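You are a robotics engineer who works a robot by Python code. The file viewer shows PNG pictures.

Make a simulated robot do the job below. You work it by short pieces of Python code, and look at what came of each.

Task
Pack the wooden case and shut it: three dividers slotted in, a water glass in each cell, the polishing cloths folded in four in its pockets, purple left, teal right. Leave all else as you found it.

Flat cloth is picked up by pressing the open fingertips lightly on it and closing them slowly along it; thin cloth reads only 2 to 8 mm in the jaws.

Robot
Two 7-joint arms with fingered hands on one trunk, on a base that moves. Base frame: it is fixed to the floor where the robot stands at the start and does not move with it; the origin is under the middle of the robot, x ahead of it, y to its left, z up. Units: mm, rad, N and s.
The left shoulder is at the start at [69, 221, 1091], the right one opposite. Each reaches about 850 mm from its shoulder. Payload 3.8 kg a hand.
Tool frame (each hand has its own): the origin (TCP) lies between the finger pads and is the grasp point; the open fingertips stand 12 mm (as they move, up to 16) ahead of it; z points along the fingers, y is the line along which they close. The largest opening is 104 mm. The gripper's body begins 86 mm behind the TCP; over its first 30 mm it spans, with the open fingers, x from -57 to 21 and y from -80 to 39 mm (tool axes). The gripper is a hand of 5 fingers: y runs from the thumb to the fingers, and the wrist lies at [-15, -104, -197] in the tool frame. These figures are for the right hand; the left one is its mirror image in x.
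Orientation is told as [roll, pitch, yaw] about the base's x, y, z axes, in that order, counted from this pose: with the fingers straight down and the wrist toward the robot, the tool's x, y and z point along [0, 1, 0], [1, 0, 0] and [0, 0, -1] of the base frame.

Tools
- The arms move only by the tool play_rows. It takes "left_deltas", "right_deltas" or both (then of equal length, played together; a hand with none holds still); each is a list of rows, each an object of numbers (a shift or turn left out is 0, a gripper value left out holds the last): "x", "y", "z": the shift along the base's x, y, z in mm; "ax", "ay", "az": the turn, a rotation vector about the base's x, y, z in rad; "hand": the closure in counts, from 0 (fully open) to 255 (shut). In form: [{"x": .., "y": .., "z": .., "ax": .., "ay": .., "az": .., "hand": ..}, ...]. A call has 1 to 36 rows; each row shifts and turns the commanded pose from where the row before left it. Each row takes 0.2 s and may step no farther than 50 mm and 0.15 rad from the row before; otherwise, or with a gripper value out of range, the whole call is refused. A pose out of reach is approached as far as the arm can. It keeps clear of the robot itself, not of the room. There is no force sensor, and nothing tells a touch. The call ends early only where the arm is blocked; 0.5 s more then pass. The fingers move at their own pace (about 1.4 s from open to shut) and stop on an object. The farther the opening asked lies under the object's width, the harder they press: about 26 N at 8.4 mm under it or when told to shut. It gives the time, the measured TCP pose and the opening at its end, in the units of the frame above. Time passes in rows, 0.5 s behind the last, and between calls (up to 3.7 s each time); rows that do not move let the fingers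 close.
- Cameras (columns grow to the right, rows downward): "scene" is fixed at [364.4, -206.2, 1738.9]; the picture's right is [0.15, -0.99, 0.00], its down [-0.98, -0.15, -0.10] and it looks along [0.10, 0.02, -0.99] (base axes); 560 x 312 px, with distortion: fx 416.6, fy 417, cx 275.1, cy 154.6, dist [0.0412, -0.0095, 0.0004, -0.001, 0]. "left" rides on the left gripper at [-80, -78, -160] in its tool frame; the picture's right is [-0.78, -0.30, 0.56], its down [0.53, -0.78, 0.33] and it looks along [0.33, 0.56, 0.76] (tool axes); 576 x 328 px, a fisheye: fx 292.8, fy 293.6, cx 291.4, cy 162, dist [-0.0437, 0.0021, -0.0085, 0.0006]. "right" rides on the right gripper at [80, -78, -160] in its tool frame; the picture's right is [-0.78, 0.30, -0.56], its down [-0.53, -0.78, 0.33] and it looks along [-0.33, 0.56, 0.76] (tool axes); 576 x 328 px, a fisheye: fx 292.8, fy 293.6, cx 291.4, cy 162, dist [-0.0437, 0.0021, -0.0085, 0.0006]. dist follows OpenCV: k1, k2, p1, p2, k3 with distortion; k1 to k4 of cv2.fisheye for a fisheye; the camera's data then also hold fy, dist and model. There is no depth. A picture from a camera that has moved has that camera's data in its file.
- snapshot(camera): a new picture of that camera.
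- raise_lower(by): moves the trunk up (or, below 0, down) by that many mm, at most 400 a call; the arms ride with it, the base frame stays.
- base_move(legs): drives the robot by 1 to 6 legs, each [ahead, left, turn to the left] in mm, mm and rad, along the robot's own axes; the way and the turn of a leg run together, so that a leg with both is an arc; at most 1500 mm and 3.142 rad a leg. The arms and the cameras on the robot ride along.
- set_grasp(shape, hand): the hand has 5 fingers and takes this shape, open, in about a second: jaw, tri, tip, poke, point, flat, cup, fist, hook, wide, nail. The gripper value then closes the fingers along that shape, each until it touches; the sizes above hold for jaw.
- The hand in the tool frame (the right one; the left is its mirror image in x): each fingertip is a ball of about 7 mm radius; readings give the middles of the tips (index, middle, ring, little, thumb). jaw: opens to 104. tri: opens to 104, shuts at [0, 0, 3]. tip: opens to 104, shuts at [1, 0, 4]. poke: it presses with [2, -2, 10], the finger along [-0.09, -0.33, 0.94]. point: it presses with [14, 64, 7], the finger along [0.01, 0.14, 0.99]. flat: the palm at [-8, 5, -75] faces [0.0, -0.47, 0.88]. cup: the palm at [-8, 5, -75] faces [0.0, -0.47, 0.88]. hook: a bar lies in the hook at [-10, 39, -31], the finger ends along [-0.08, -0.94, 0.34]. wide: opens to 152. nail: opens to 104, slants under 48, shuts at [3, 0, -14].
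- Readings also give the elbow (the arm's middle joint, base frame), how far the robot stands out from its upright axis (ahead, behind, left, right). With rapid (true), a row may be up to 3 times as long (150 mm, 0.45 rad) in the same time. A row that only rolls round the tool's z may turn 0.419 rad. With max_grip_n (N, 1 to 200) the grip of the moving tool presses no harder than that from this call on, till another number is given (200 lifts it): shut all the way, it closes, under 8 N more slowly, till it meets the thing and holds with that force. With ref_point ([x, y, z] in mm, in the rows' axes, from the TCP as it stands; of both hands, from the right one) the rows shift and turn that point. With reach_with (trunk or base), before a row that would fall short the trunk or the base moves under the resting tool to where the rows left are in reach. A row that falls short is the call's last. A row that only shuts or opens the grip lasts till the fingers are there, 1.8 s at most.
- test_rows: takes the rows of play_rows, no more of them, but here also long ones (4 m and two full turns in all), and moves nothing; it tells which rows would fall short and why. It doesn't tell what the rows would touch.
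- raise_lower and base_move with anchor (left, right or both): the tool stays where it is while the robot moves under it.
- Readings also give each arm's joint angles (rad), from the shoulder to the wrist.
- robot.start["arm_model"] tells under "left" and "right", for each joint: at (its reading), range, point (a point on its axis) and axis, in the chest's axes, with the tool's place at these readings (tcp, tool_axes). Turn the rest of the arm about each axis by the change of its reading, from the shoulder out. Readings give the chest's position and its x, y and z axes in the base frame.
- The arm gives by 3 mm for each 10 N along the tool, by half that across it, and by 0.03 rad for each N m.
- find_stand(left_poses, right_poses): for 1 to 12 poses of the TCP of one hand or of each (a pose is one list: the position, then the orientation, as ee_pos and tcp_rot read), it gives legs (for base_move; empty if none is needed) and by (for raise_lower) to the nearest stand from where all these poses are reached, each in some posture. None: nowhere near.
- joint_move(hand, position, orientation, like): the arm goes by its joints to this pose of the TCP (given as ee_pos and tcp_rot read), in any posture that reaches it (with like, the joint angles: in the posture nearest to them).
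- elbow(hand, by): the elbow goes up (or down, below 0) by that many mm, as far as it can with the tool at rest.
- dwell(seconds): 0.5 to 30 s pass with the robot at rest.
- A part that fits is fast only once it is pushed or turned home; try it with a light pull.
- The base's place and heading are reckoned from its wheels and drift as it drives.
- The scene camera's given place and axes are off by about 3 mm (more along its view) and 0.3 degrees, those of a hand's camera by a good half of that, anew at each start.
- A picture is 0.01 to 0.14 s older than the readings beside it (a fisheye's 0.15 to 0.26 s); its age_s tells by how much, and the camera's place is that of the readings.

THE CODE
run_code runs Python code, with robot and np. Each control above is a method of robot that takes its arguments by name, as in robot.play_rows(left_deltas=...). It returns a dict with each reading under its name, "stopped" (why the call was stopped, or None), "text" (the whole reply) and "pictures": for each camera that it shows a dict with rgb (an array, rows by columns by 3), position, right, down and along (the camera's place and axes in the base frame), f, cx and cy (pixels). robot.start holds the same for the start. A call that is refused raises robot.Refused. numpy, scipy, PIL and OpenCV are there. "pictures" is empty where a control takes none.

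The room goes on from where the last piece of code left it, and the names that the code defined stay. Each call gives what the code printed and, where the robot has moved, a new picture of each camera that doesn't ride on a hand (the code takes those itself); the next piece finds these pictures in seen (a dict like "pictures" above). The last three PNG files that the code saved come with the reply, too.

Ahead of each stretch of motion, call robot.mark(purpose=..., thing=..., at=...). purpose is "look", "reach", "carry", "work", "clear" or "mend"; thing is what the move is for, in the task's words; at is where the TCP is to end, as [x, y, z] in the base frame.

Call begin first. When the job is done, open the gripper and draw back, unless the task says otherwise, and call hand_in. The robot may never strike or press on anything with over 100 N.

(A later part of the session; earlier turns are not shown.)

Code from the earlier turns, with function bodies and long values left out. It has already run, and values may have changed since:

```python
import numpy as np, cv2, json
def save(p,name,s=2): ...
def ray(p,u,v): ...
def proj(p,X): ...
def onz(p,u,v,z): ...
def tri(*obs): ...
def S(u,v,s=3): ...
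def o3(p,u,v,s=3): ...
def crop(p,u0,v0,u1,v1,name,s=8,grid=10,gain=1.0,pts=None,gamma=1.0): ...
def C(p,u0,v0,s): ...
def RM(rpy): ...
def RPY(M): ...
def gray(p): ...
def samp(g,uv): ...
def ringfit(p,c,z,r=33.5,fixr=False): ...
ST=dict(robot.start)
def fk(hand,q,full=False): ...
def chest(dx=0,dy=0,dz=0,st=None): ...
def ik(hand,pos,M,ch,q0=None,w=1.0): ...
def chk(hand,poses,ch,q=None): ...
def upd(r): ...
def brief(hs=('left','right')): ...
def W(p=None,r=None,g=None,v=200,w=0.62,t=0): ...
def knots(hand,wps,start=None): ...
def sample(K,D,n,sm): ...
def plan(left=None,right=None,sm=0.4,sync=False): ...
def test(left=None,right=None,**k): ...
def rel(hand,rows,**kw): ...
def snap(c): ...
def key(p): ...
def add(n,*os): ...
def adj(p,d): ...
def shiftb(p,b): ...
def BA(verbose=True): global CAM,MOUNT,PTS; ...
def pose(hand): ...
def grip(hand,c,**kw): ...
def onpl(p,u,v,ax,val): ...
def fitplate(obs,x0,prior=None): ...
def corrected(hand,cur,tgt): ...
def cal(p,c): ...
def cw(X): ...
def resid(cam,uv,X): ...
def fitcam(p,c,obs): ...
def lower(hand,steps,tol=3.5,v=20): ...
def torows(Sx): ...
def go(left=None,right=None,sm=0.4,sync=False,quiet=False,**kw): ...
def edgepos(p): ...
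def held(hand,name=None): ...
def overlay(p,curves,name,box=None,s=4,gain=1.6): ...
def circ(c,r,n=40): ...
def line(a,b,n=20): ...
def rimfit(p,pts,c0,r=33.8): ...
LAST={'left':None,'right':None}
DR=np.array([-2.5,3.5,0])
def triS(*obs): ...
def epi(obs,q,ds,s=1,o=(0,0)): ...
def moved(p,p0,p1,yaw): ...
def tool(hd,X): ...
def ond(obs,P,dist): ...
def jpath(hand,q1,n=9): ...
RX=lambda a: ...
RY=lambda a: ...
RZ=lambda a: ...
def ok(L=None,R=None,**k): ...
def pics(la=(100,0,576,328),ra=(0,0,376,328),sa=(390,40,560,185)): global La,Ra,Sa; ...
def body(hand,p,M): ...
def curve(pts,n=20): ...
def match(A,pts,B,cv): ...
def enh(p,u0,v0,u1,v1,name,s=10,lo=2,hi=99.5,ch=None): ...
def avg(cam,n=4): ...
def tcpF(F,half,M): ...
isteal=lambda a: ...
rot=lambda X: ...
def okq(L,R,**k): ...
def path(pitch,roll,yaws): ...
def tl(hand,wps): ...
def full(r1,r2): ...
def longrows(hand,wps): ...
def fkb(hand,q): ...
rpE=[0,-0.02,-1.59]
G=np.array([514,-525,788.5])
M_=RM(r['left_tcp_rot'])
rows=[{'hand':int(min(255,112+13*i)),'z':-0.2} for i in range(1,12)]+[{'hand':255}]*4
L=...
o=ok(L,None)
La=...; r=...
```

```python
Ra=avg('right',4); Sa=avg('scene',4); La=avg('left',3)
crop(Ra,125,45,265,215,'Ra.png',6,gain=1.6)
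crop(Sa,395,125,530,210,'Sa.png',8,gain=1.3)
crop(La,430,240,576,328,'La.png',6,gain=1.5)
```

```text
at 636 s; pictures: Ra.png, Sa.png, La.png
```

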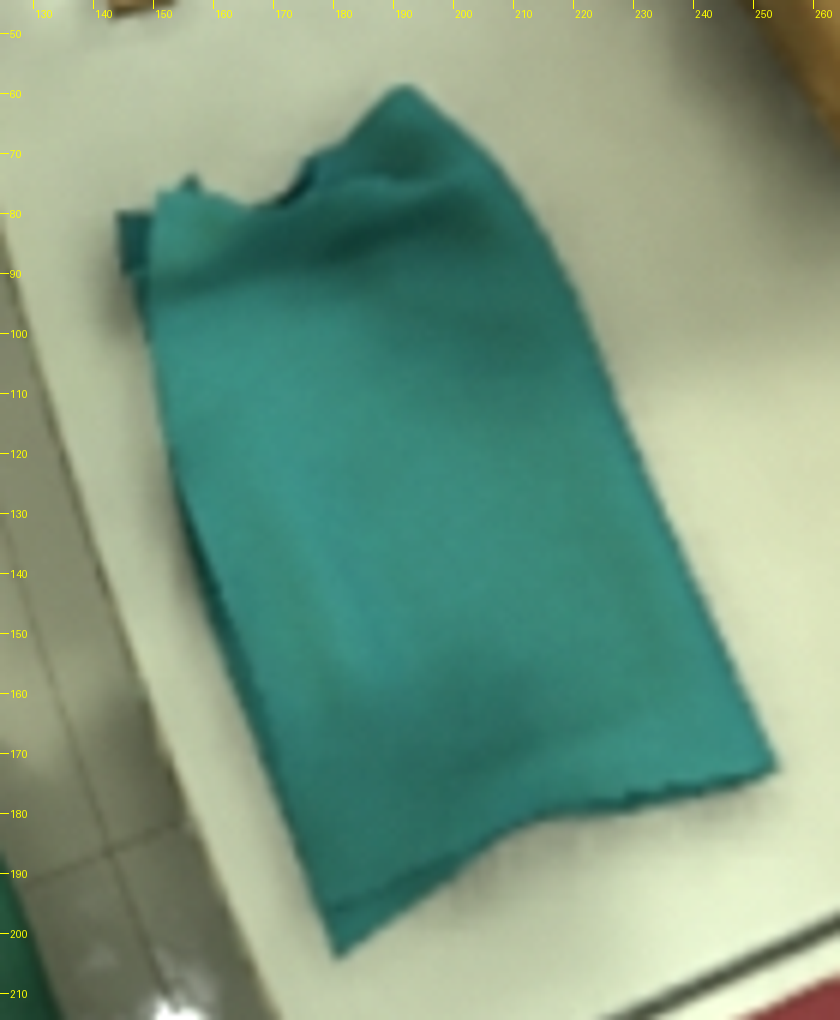

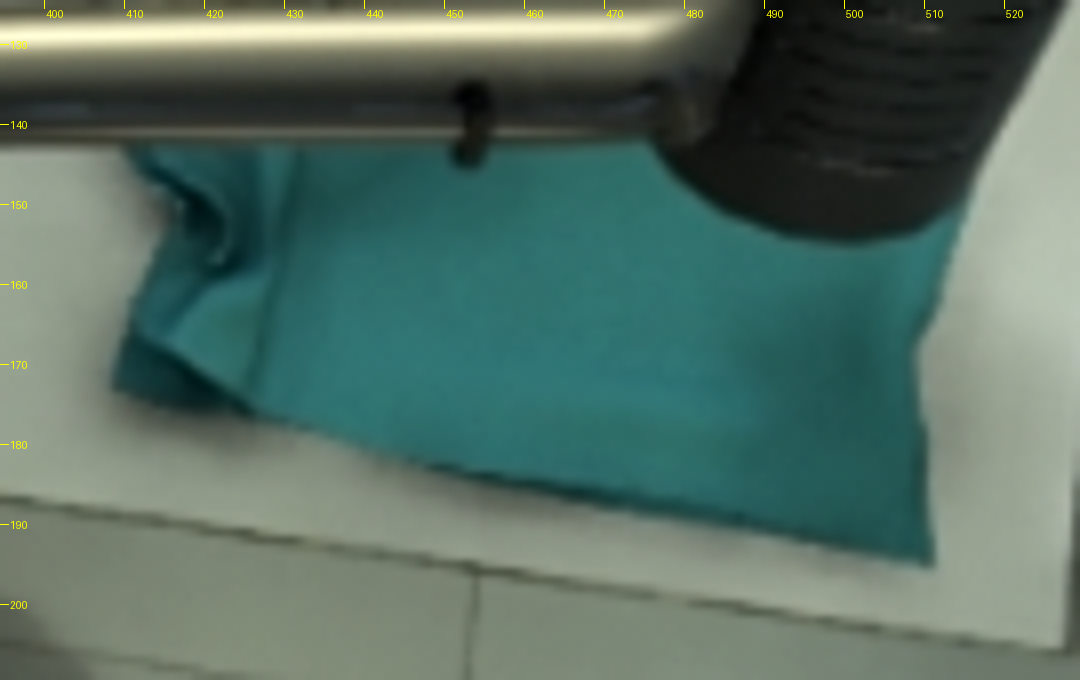

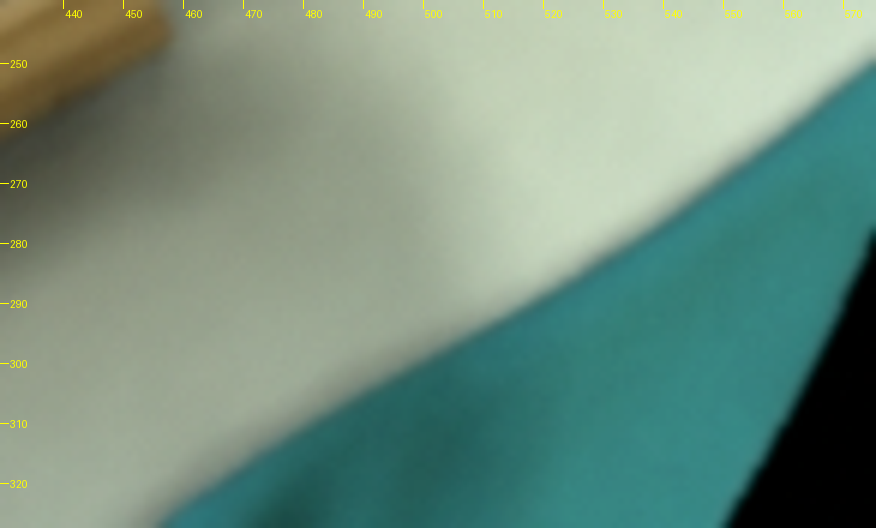

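```python
rpE=[0,-0.03,-1.59]
L=[W([590,-510,980],[0,-0.15,-0.8],180,v=200),W([520,-528,860],rpE,125,v=180),W([512,-530,828],rpE,125,v=90)]
o=ok(L,None); print(o)
if o is True:
    robot.mark(purpose='mend',thing='teal cloth',at=[512,-530,791])
    r=go(left=L)
    La=avg('left',3); Ra=avg('right',3); Sa=avg('scene',3)
    crop(La,220,120,420,310,'La.png',5,gain=1.6)
    crop(Ra,125,30,245,130,'Ra.png',8,gain=1.6)
    print(r['left_fingertips'])
```

```text
True
left [510.2, -529.1, 829.7] [0.002, -0.026, -1.59] w 51.8 q [1.71, 0.72, -1.7, 2.06, 1.66, -0.79, -0.35] el [423.8, -107.6, 1069.6]
t 640.2 stopped None chest [148.9, -502.5, 1098.7]
[[-9.1, 32.9, 4.6], [9.0, 32.9, 3.5], [24.7, -7.2, -55.0], [37.2, -8.5, -62.2], [0.2, -33.9, 2.8]]
at 640 s; pictures: scene, La.png, Ra.png
```

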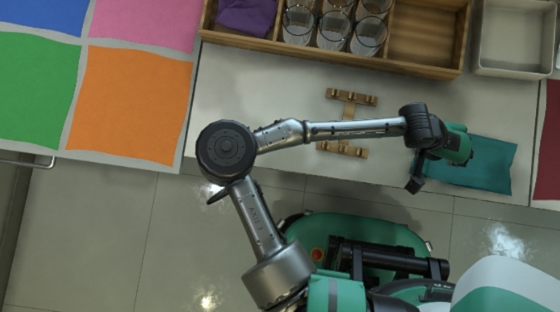

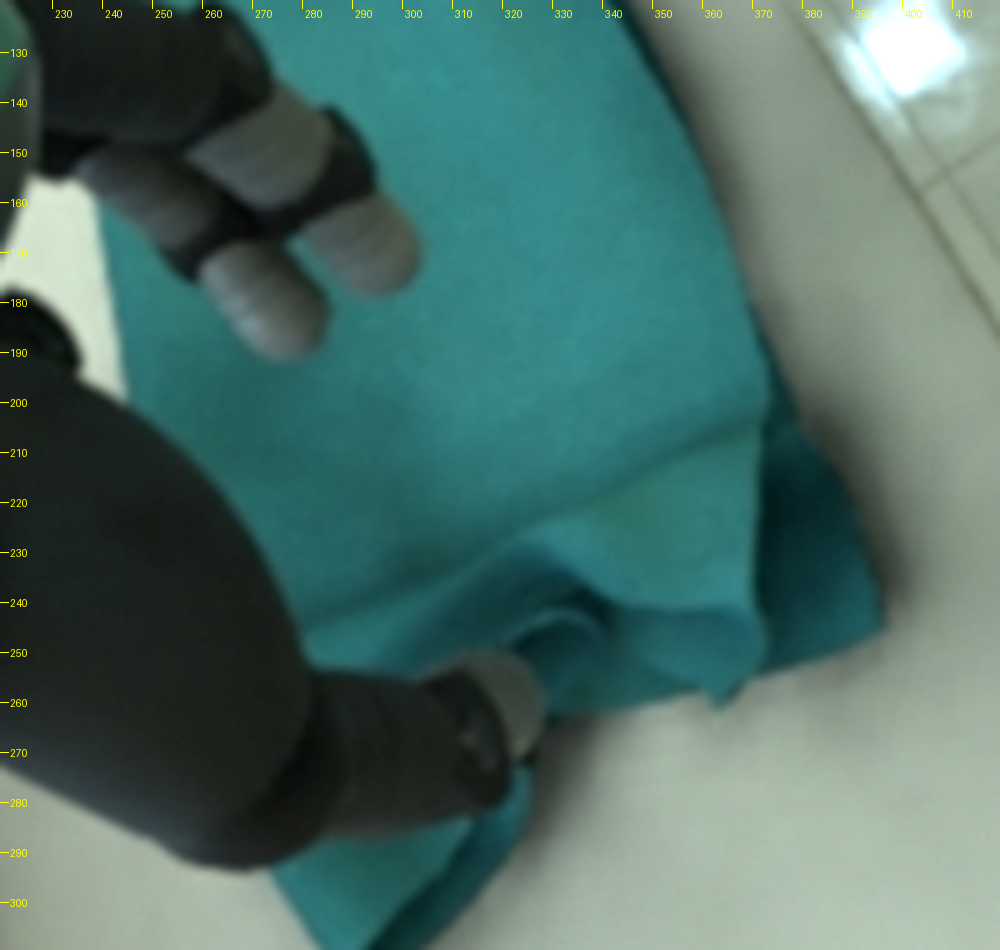

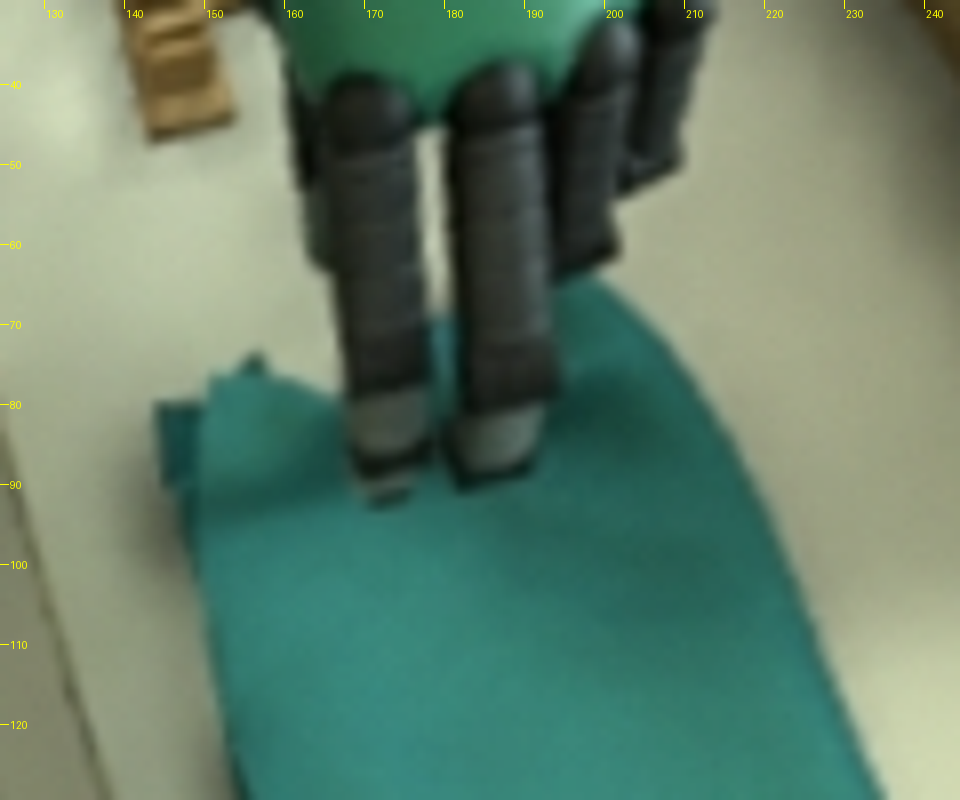

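```python
print('LL',tri((La,396,245),(Ra,144,80)),'UL',tri((La,363,261),(Ra,156,73.5)),'ridge near',tri((La,370,243),(Ra,151,77)))
print('lower edge',[onz(La,u,v,781).round(1) for u,v in [(350,260),(331,262.5),(325,275),(318,295)]])
print('arch',[onz(La,332,243,z).round(1) for z in (785,795)],'ridge',[onz(La,326,226,z).round(1) for z in (795,805)])
print('foot',[onz(La,u,v,784).round(1) for u,v in [(365,205),(330,219),(290,240)]])
crop(La,290,205,400,310,'La.png',9,gain=2.2)
```

```text
LL (array([ 468.2, -489.2,  786.1]), [0.4, 0.4]) UL (array([ 491.9, -489.2,  793.4]), [0.2, 0.2]) ridge near (array([ 480.9, -497.4,  796.7]), [0.5, 0.5])
lower edge [array([ 505. , -497.4,  781. ]), array([ 520.2, -502.7,  781. ]), array([ 528.7, -495.7,  781. ]), array([ 540.5, -483.1,  781. ])]
arch [array([ 511.7, -515.2,  785. ]), array([ 507.7, -511.8,  795. ])] ridge [array([ 507.1, -526. ,  795. ]), array([ 503.1, -521.9,  805. ])]
foot [array([ 475.9, -528.7,  784. ]), array([ 506.1, -534. ,  784. ]), array([ 546.2, -535.9,  784. ])]
at 640 s; pictures: La.png
```

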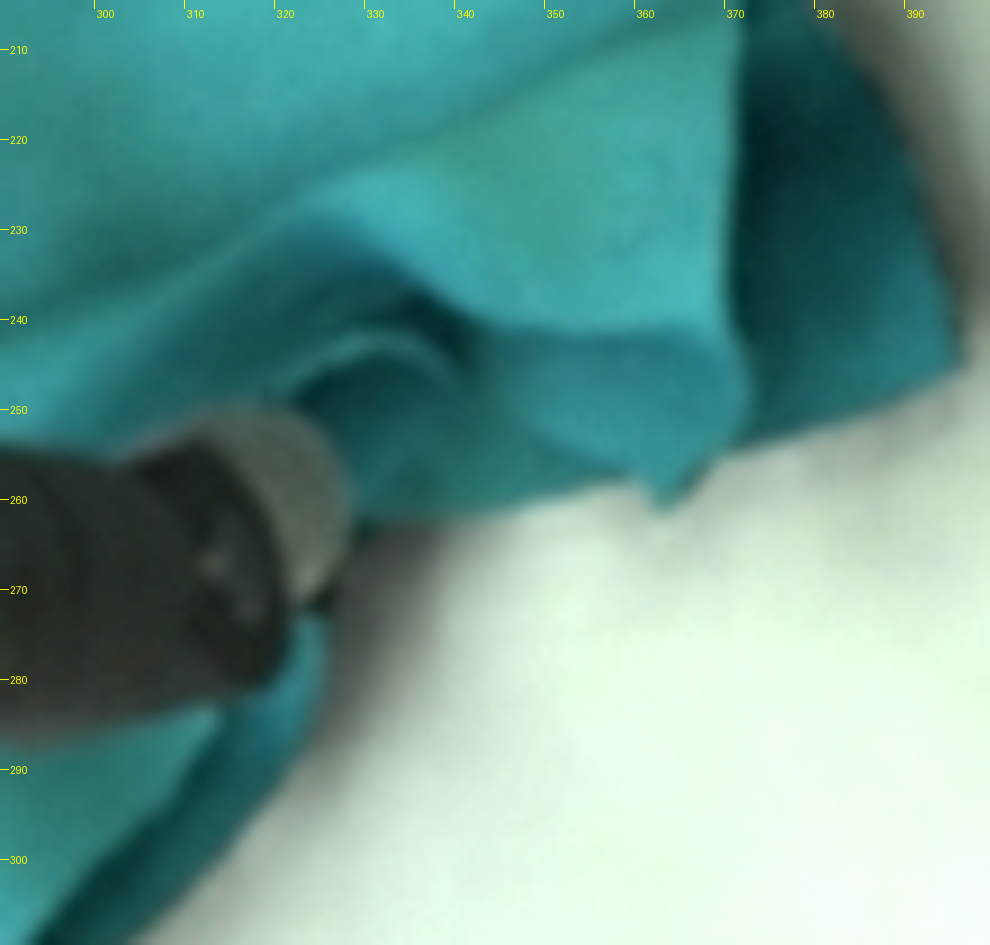

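```python
rpE=[0,-0.02,-1.59]
G=np.array([511,-538,790.3])
r=go(left=[W(G+[0,0,14],rpE,122,v=70),W(G,rpE,122,v=25)])
M_=RM(r['left_tcp_rot']); print([(np.array(r['left_ee_pos'])+M_@np.array(t)).round(1) for t in np.array(r['left_fingertips'])[[0,1,4]]], r['left_fingertips'])
La0=robot.snapshot(camera='left')['pictures']['left']
crop(La0,220,120,420,310,'La0.png',5,gain=1.6)
```

```text
left [509.7, -537.1, 793.1] [0.003, -0.018, -1.588] w 53.5 q [1.65, 0.68, -1.74, 2.01, 1.58, -0.75, -0.34] el [429.4, -122.7, 1051.9]
t 641.8 stopped None chest [148.6, -502.4, 1098.8]
[array([ 500.8, -571.6,  790.5]), array([ 517.9, -571. ,  789.8]), array([ 509.9, -502.8,  790.2])] [[-8.3, 34.6, 3.2], [8.8, 33.7, 3.9], [24.7, -7.2, -55.0], [37.2, -8.5, -62.2], [-0.4, -34.3, 2.3]]
at 642 s; pictures: scene, La0.png
```

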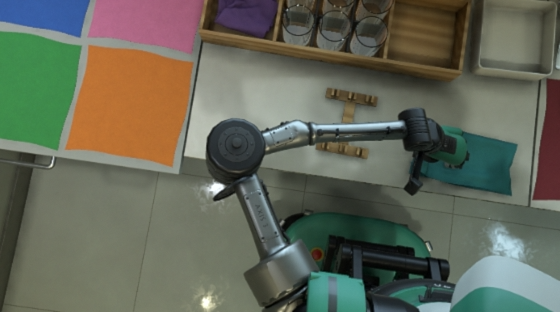

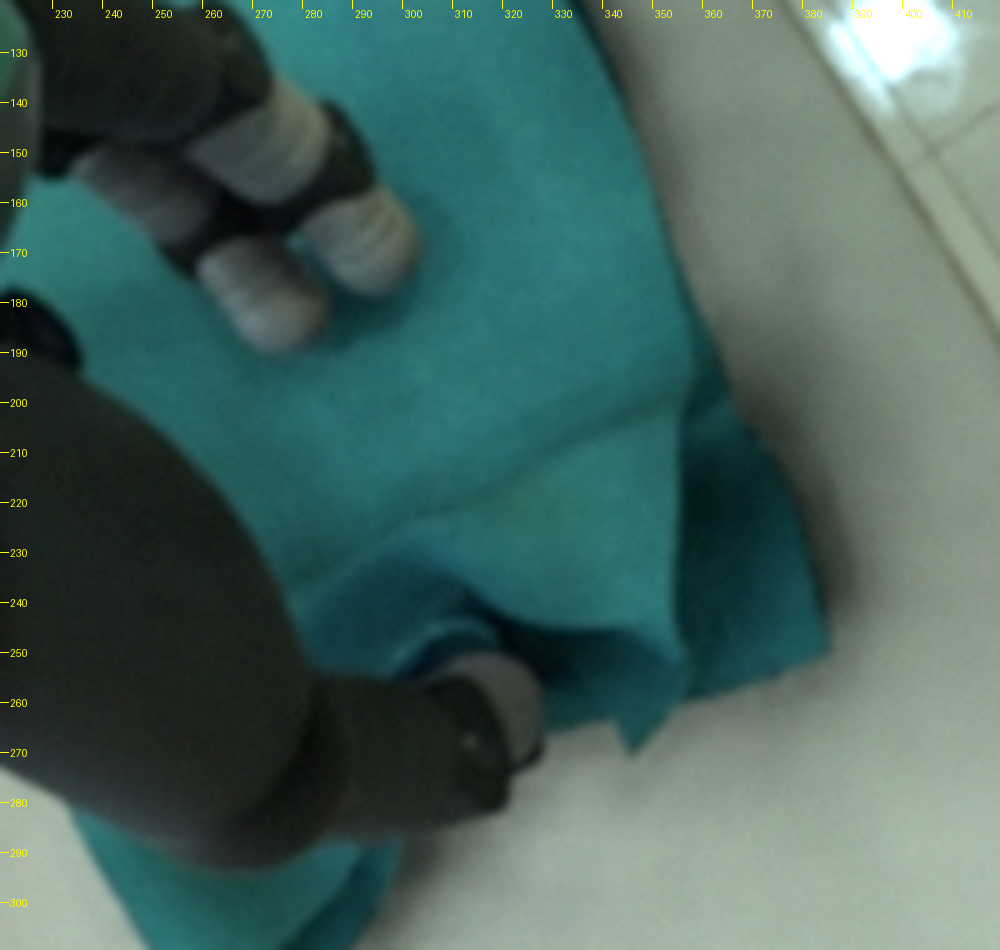

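```python
rp2=[0,-0.055,-1.59]
L=[W(G+[0,-1,-0.5],rp2,122,t=0.4),W(G+[0,-1,-0.5],[0,-0.08,-1.59],255,t=2.2),W(G+[0,-1,-0.5],[0,-0.08,-1.59],255,t=0.6)]
r=go(left=L,sm=0,max_grip_n=15)
print(r['left_fingertips'])
La0=robot.snapshot(camera='left')['pictures']['left']
crop(La0,220,120,420,310,'La0.png',5,gain=1.6)
```

```text
left [510.6, -538.4, 791.4] [0.004, -0.071, -1.588] w 11.6 q [1.61, 0.7, -1.73, 2.01, 1.6, -0.7, -0.39] el [425.8, -114.2, 1046.0]
t 645.1 stopped None chest [148.6, -502.4, 1098.7]
[[-8.1, 13.5, 3.1], [9.1, 12.0, 3.5], [25.3, -3.6, -66.2], [37.0, -5.6, -71.2], [-2.5, -2.9, -0.2]]
at 645 s; pictures: scene, La0.png
```

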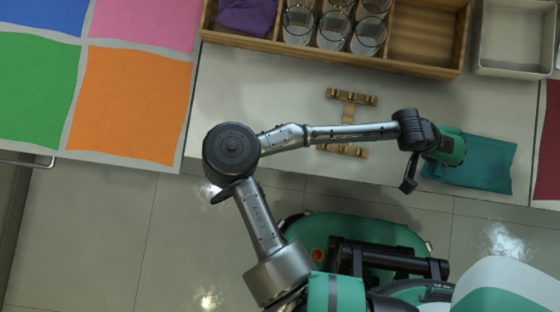

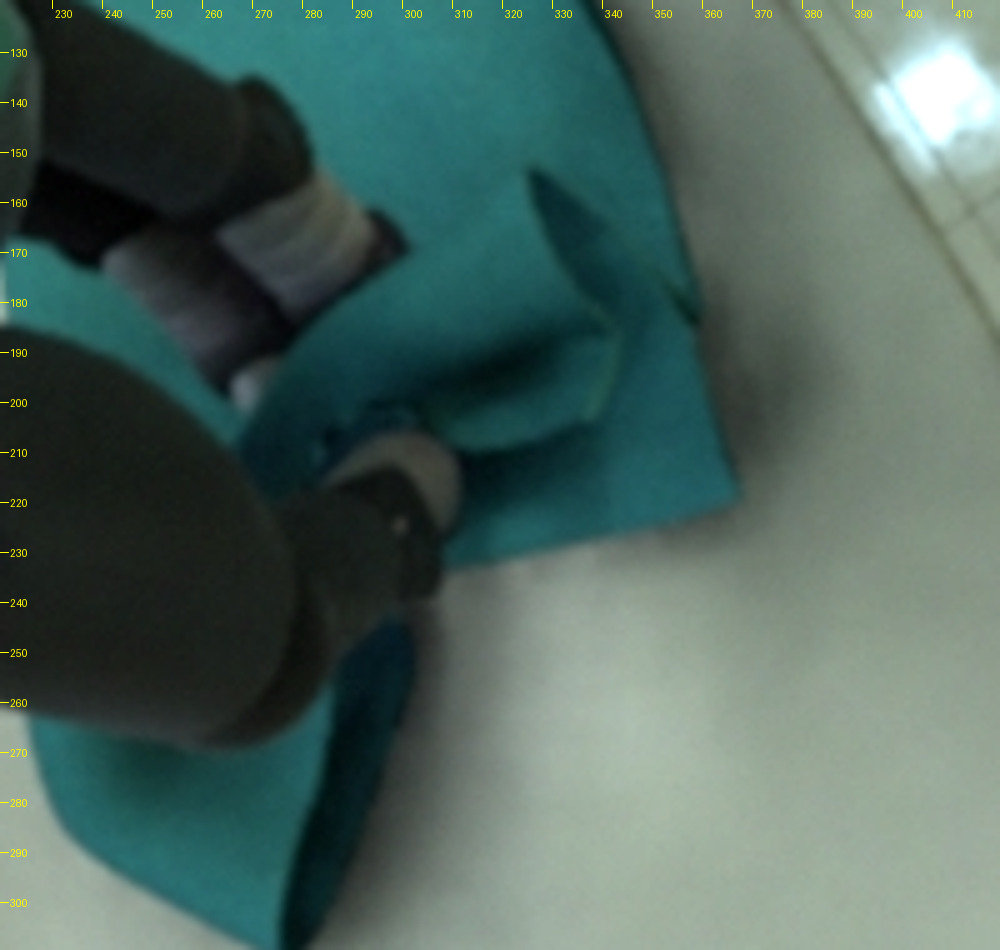

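```python
rp3=[0,-0.08,-1.59]
r=go(left=[W(G+[0,-1,4],rp3,255,t=0.6),W(G+[0,-1,4],rp3,255,t=0.8)],sm=0)
print(r['left_fingertips'])
r=go(left=[W(G+[0,-2,12],rp3,255,t=0.8),W(G+[0,-4,30],rp3,255,t=0.8)],sm=0)
print(r['left_fingertips'])
La=robot.snapshot(camera='left')['pictures']['left']
Ra=robot.snapshot(camera='right')['pictures']['right']
crop(La,220,120,420,320,'La.png',5,gain=1.6)
crop(Ra,115,30,265,215,'Ra.png',5,gain=1.6)
```

```text
left [509.6, -538.1, 793.4] [-0.003, -0.083, -1.589] w 11.3 q [1.61, 0.71, -1.72, 2.01, 1.61, -0.7, -0.4] el [418.4, -112.1, 1044.7]
t 646.8 stopped None chest [148.9, -502.5, 1098.7]
[[-8.1, 13.5, 3.1], [8.7, 11.0, 3.1], [25.3, -3.6, -66.2], [37.0, -5.6, -71.2], [-2.5, -2.9, -0.2]]
left [512.0, -541.9, 819.9] [-0.003, -0.083, -1.589] w 11.3 q [1.66, 0.71, -1.7, 2.03, 1.66, -0.73, -0.38] el [427.1, -111.2, 1058.5]
t 648.8 stopped None chest [148.8, -503.3, 1100.2]
[[-8.1, 13.5, 3.1], [8.7, 11.0, 3.1], [25.3, -3.6, -66.2], [37.0, -5.6, -71.2], [-2.5, -2.9, -0.2]]
at 649 s; pictures: scene, La.png, Ra.png
```

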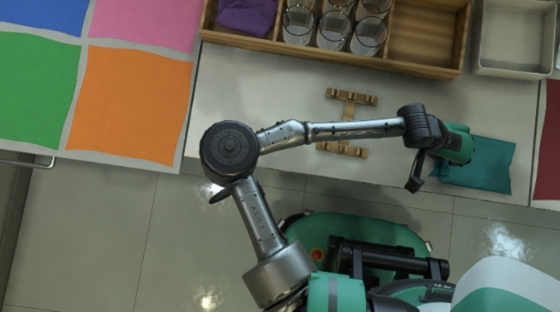

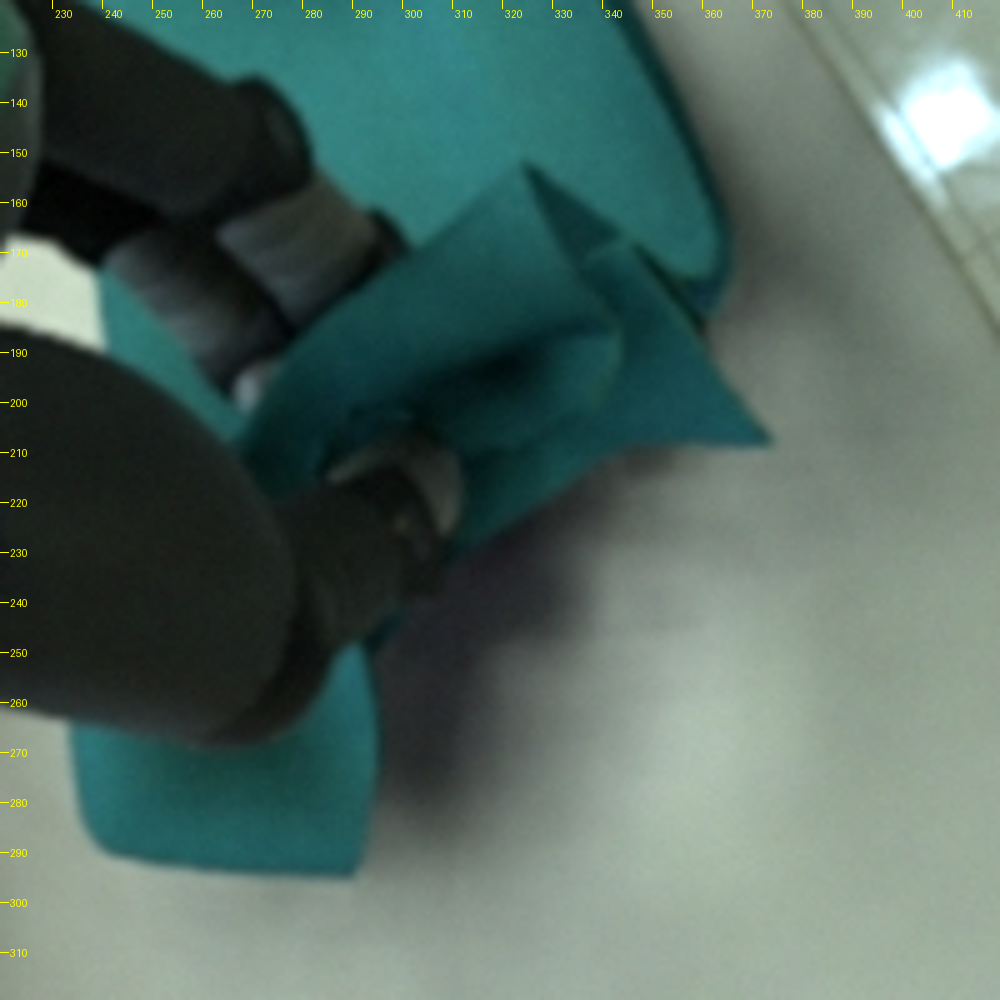

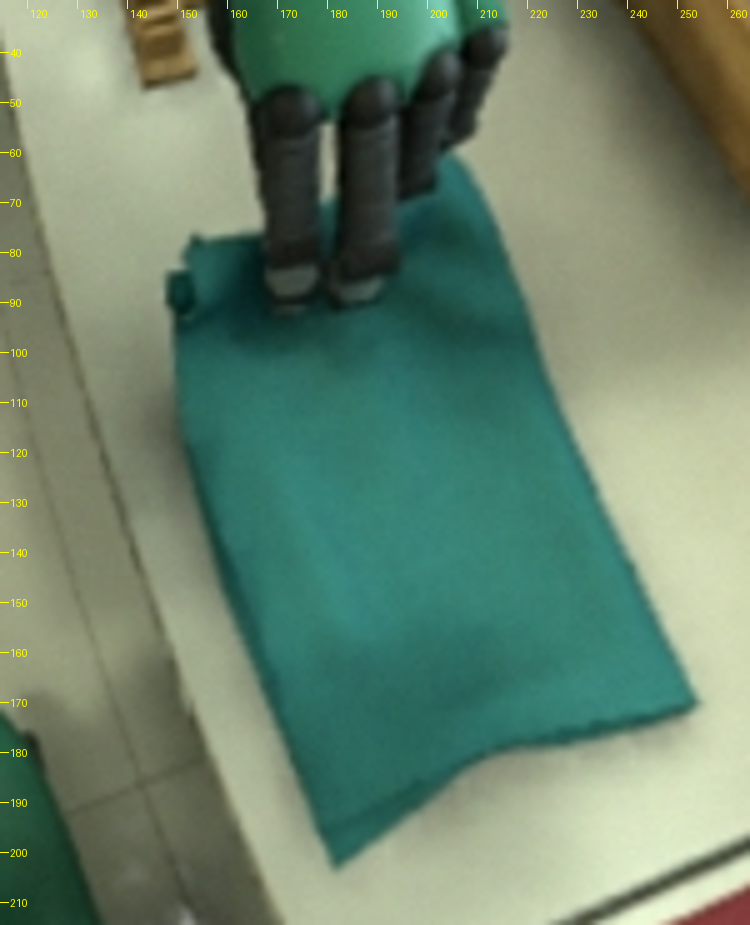

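```python
L=[W([515,-565,880],[0,-0.1,-1.58],255,v=70),W([525,-600,960],[0,-0.12,-1.5],255,v=100),W([550,-590,1025],[0,-0.18,-1.15],255,v=100,w=0.5),W([595,-530,1048],[0,-0.25,-0.55],255,v=110,w=0.5),W([650,-476,1050],[0,-0.3,0],255,v=100,w=0.5)]
o=ok(L,None); print(o)
if o is True:
    robot.mark(purpose='carry',thing='teal cloth',at=[650,-476,1050])
    r=go(left=L)
    print(r['left_fingertips'])
    La=robot.snapshot(camera='left')['pictures']['left']
    Ra=robot.snapshot(camera='right')['pictures']['right']
    Sa=robot.snapshot(camera='scene')['pictures']['scene']
    crop(La,180,80,520,328,'La.png',3,gain=1.6)
    crop(Ra,120,0,400,160,'Ra.png',4,gain=1.5)
    crop(Sa,370,0,560,120,'Sa.png',6,gain=1.3)
```

```text
True
left [650.0, -477.5, 1050.5] [0.0, -0.305, -0.003] w 7.8 q [2.27, 0.6, -1.69, 2.06, 1.05, -1.42, 1.52] el [415.1, -139.9, 1205.1]
t 654.5 stopped None chest [148.9, -503.2, 1100.2]
[[-8.6, 9.7, 3.8], [8.5, 10.7, 3.6], [25.3, -3.6, -66.2], [37.0, -5.6, -71.2], [-0.8, -3.7, 2.1]]
at 655 s; pictures: scene, La.png, Ra.png, Sa.png
```

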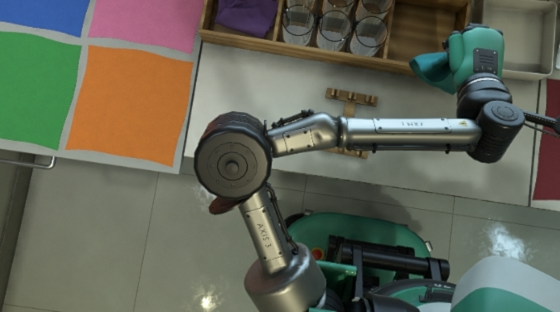

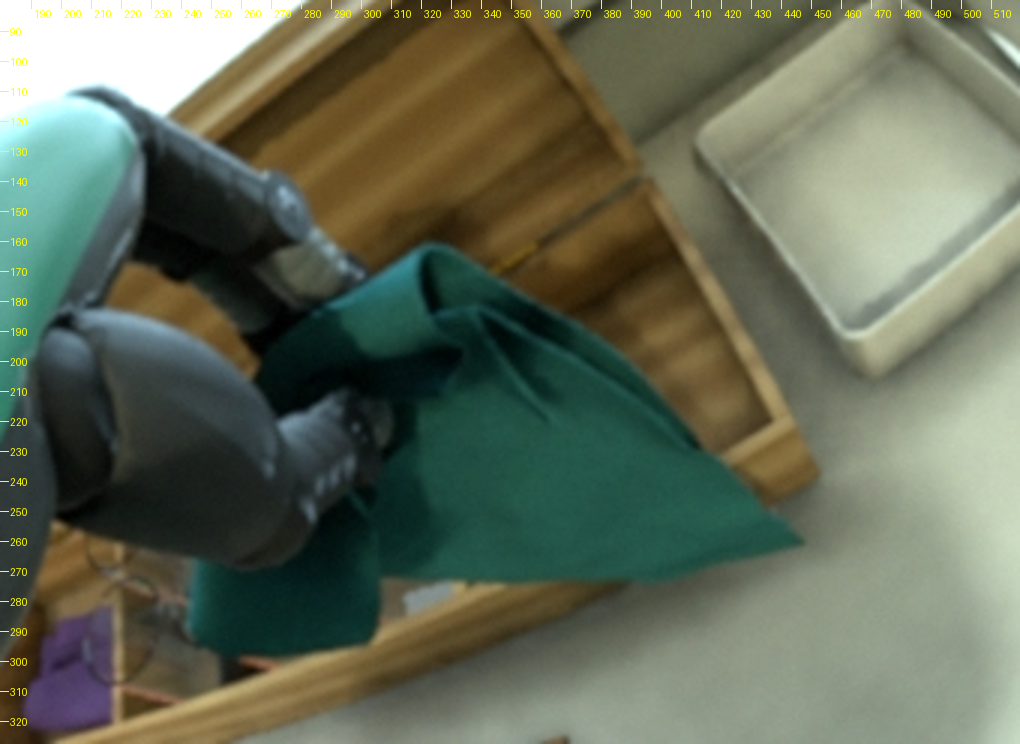

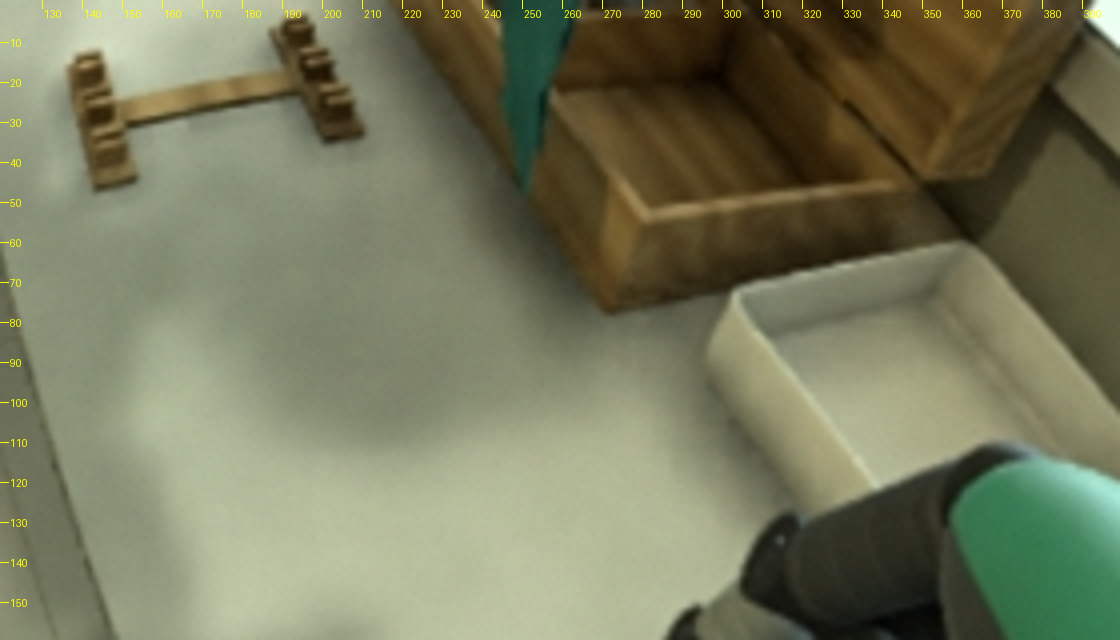

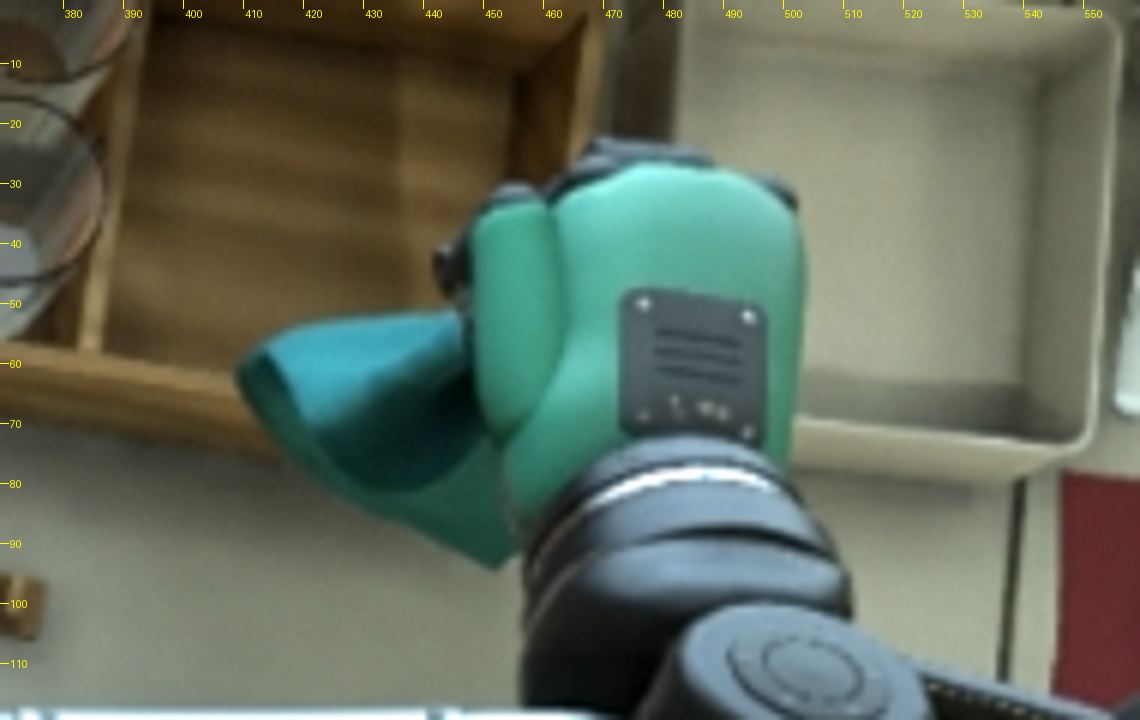

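```python
La=robot.snapshot(camera='left')['pictures']['left']
Ra=robot.snapshot(camera='right')['pictures']['right']
Sa=robot.snapshot(camera='scene')['pictures']['scene']
crop(La,220,140,480,328,'La.png',4,gain=2.0)
crop(Ra,220,0,300,70,'Ra.png',8,gain=1.5)
crop(Sa,395,35,475,105,'Sa.png',12,gain=1.5)
```

```text
at 655 s; pictures: La.png, Ra.png, Sa.png
```

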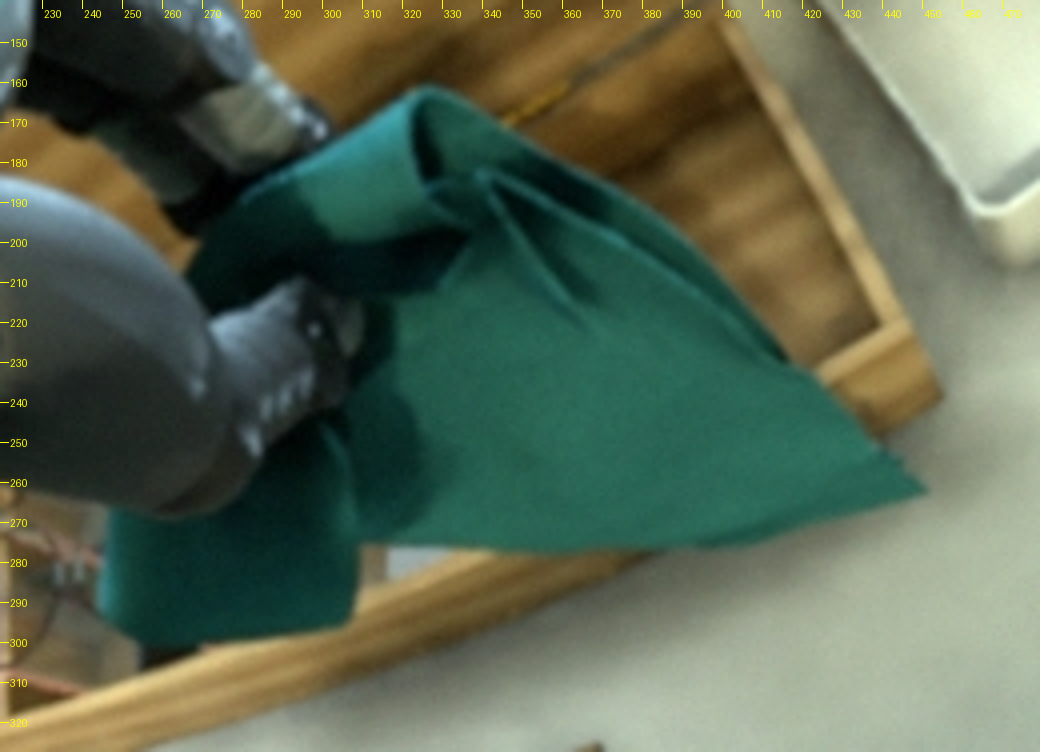

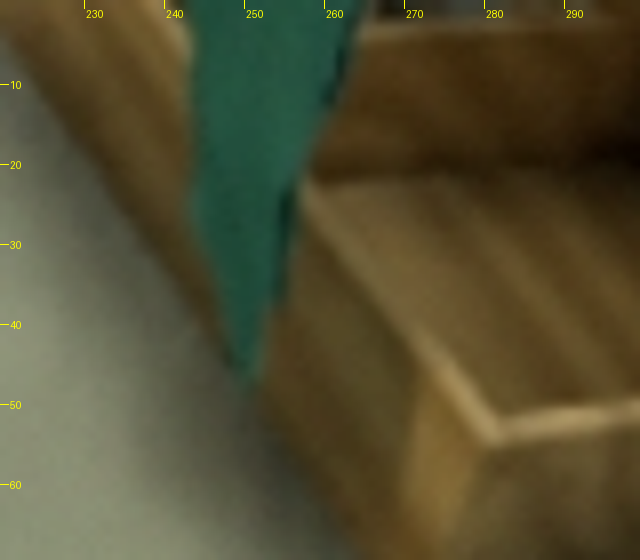

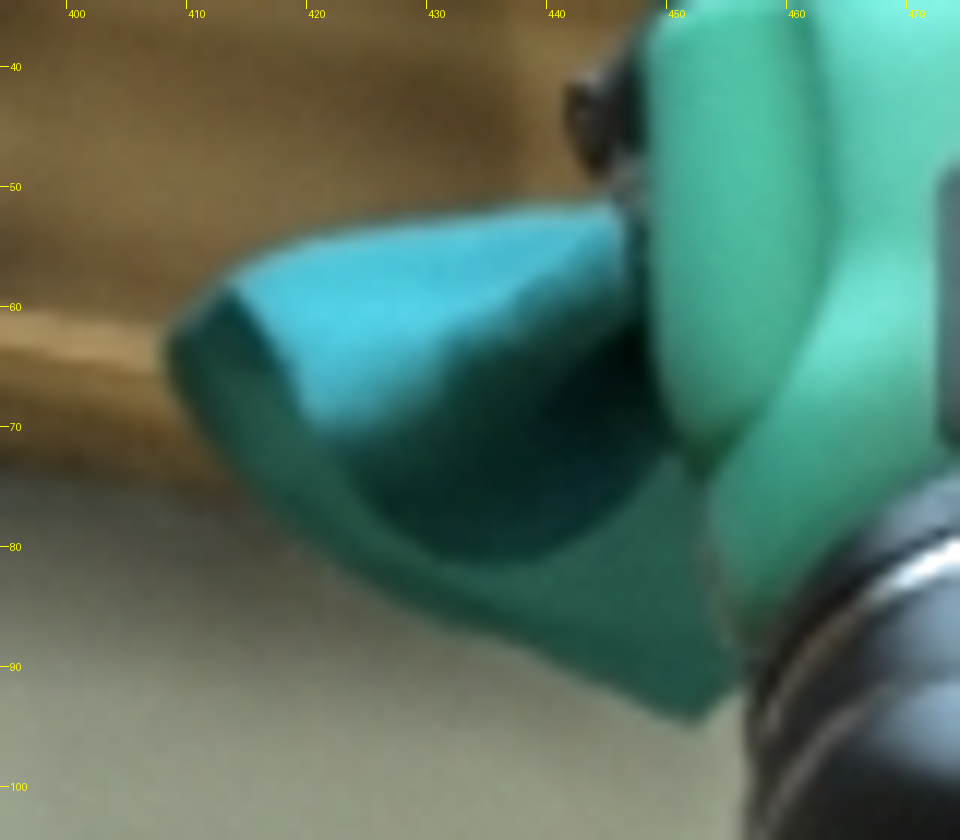

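```python
print('LR',triS((La,451,262),(Ra,250.5,48),(Sa,452.5,95)), tri((La,451,262),(Ra,250.5,48)))
for z in (865,875,885):
    print(z,'fold corner',(onz(Sa,408.5,64,z)+DR).round(),'edge',[(onz(Sa,u,v,z)+DR).round() for u,v in [(415,75),(428,85),(440,90)]], 'La',[onz(La,u,v,z).round() for u,v in [(310,275),(355,277),(405,275)]])
print('tail',triS((La,305,295),(Sa,436,81)))
```

```text
LR (array([ 639.4, -545.1,  858.9]), [2.9, 0.8, 3.1]) (array([ 642.2, -543.6,  856.6]), [0.8, 0.8])
865 fold corner [ 688. -443.  865.] edge [array([ 666., -460.,  865.]), array([ 648., -490.,  865.]), array([ 641., -516.,  865.])] La [array([ 715., -366.,  865.]), array([ 682., -429.,  865.]), array([ 654., -490.,  865.])]
875 fold corner [ 684. -440.  875.] edge [array([ 663., -457.,  875.]), array([ 645., -486.,  875.]), array([ 638., -512.,  875.])] La [array([ 709., -372.,  875.]), array([ 677., -434.,  875.]), array([ 650., -492.,  875.])]
885 fold corner [ 681. -438.  885.] edge [array([ 659., -454.,  885.]), array([ 642., -483.,  885.]), array([ 635., -509.,  885.])] La [array([ 703., -378.,  885.]), array([ 673., -438.,  885.]), array([ 646., -494.,  885.])]
tail (array([ 608.3, -452.3, 1018.9]), [1.1, 1.1])
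at 655 s; pictures: none, as the robot has not moved
```

```python
L=[W([790,-464,1050],[0,-0.35,0.25],255,v=120),W([828,-463,1020],[0,-0.4,0.28],255,v=70),W([830,-463,975],[0,-0.4,0.28],255,v=60),W([795,-463,952],[0,-0.4,0.22],255,v=70),W([765,-464,925],[0,-0.35,0.15],255,v=60)]
o=ok(L,None); print(o)
if o is True:
    robot.mark(purpose='work',thing='teal cloth',at=[765,-464,925])
    r=go(left=L)
    print(r['left_fingertips'])
    La=robot.snapshot(camera='left')['pictures']['left']
    Ra=robot.snapshot(camera='right')['pictures']['right']
    Sa=robot.snapshot(camera='scene')['pictures']['scene']
    crop(La,180,80,520,328,'La.png',3,gain=1.8)
    crop(Ra,230,0,380,90,'Ra.png',7,gain=1.5)
    crop(Sa,370,0,490,90,'Sa.png',9,gain=1.5)
```

```text
True
left [763.4, -464.7, 924.5] [0.004, -0.344, 0.152] w 7.8 q [2.04, 0.42, -1.91, 1.7, 0.74, -1.26, 1.67] el [456.3, -187.5, 1152.0]
t 659.9 stopped None chest [148.9, -503.3, 1100.1]
[[-8.6, 9.7, 3.8], [8.5, 10.7, 3.6], [25.3, -3.6, -66.2], [37.0, -5.6, -71.2], [0.9, -3.7, -0.6]]
at 660 s; pictures: scene, La.png, Ra.png, Sa.png
```

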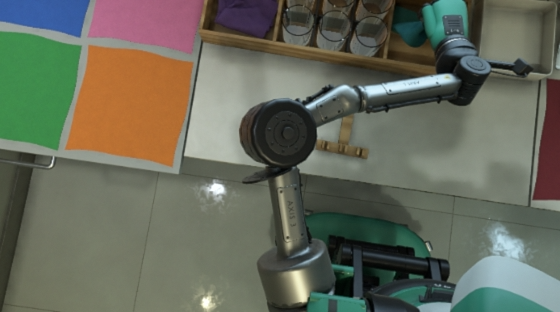

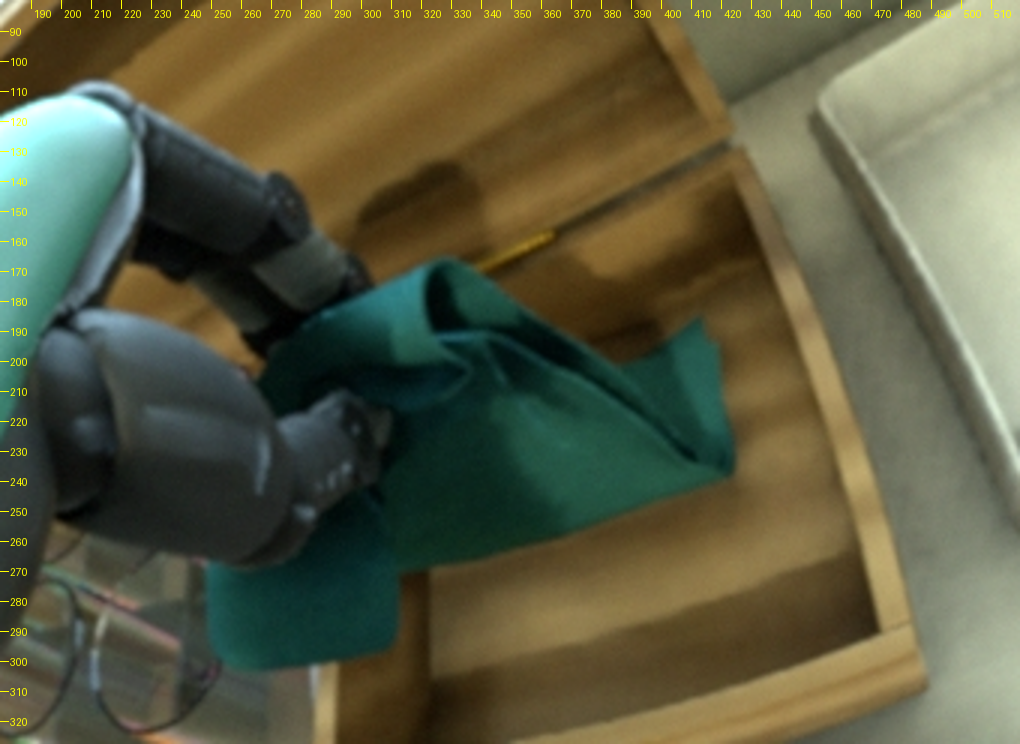

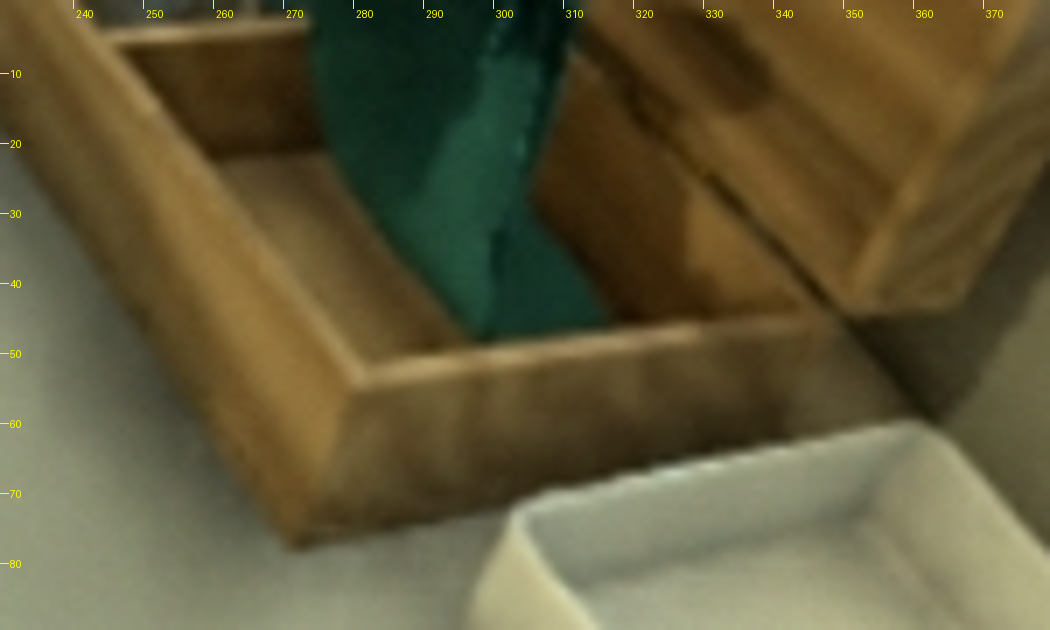

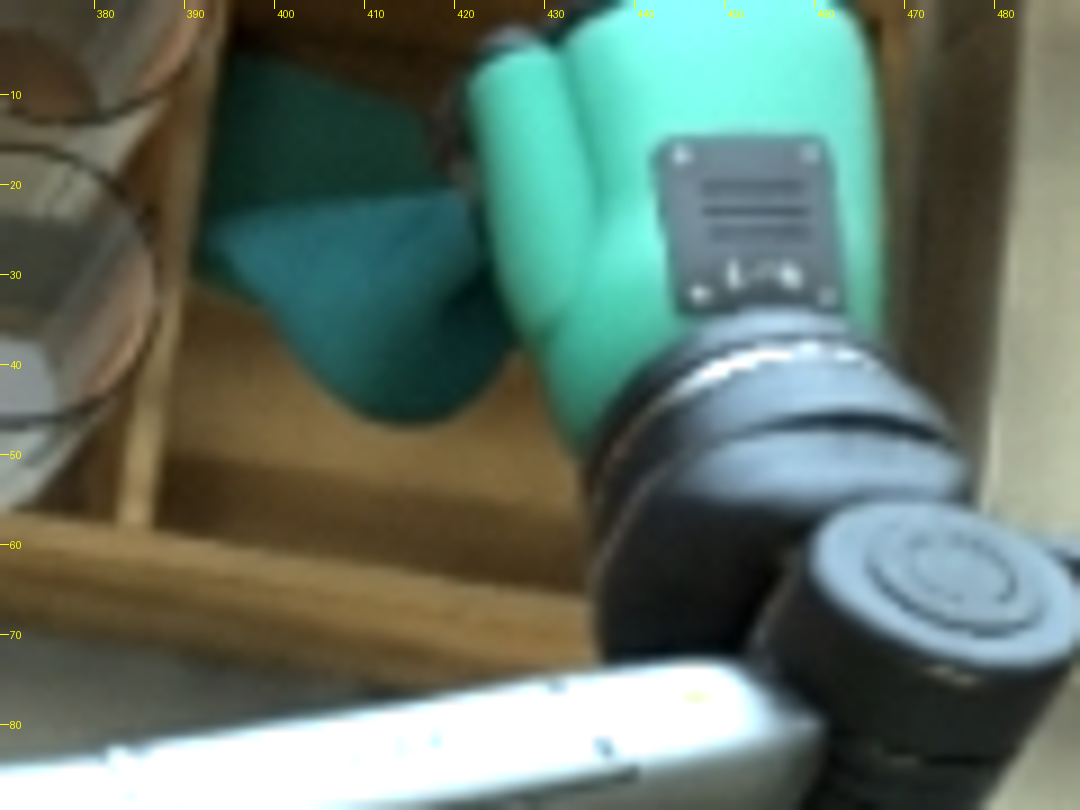

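```python
print('end R',onz(La,413,185,788).round(),onz(La,419,195,788).round(),'bend R',onz(La,425,238,792).round(),'bend',[onz(La,u,v,795).round() for u,v in [(380,252),(340,264),(314,270)]])
print('end L',[(onz(Sa,u,v,790)+DR).round() for u,v in [(396,6),(415,12),(391,31)]])
print('floor corner BR',onz(La,408,170,786).round(), 'rimFR',onz(La,471,291,838.5).round(),'rimBR',onz(La,424,131,838.5).round())
```

```text
end R [ 857. -520.  788.] [ 840. -523.  788.] bend R [ 786. -517.  792.] bend [array([ 789., -468.,  795.]), array([ 791., -420.,  795.]), array([ 794., -386.,  795.])]
end L [array([ 851., -417.,  790.]), array([ 843., -463.,  790.]), array([ 789., -414.,  790.])]
floor corner BR [ 882. -519.  786.] rimFR [ 704. -550.  838.] rimBR [ 873. -558.  838.]
at 660 s; pictures: none, as the robot has not moved
```

```python
L=[W([742,-470,895],[0,-0.2,0.08],255,v=60),W([728,-474,866],[0,0.0,0.03],255,v=50)]
L2=[W([750,-474,848],[0,0.12,0.0],255,v=50),W([783,-474,828],[0,0.25,0.0],255,v=50)]
o=ok(L+L2,None); print(o)
if o is True:
    r=go(left=L)
    La=robot.snapshot(camera='left')['pictures']['left']
    Sa=robot.snapshot(camera='scene')['pictures']['scene']
    Ra=robot.snapshot(camera='right')['pictures']['right']
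    crop(La,180,80,520,328,'La.png',3,gain=1.8)
    crop(Ra,230,0,380,90,'Ra.png',7,gain=1.5)
    crop(Sa,370,0,490,90,'Sa.png',9,gain=1.5)
```

```text
True
left [726.8, -475.3, 865.9] [-0.004, -0.002, 0.023] w 6.2 q [1.96, 0.44, -1.87, 1.61, 1.08, -1.13, 1.38] el [460.1, -183.3, 1133.0]
t 662.3 stopped None chest [148.8, -503.3, 1100.4]
at 662 s; pictures: scene, La.png, Ra.png, Sa.png
```

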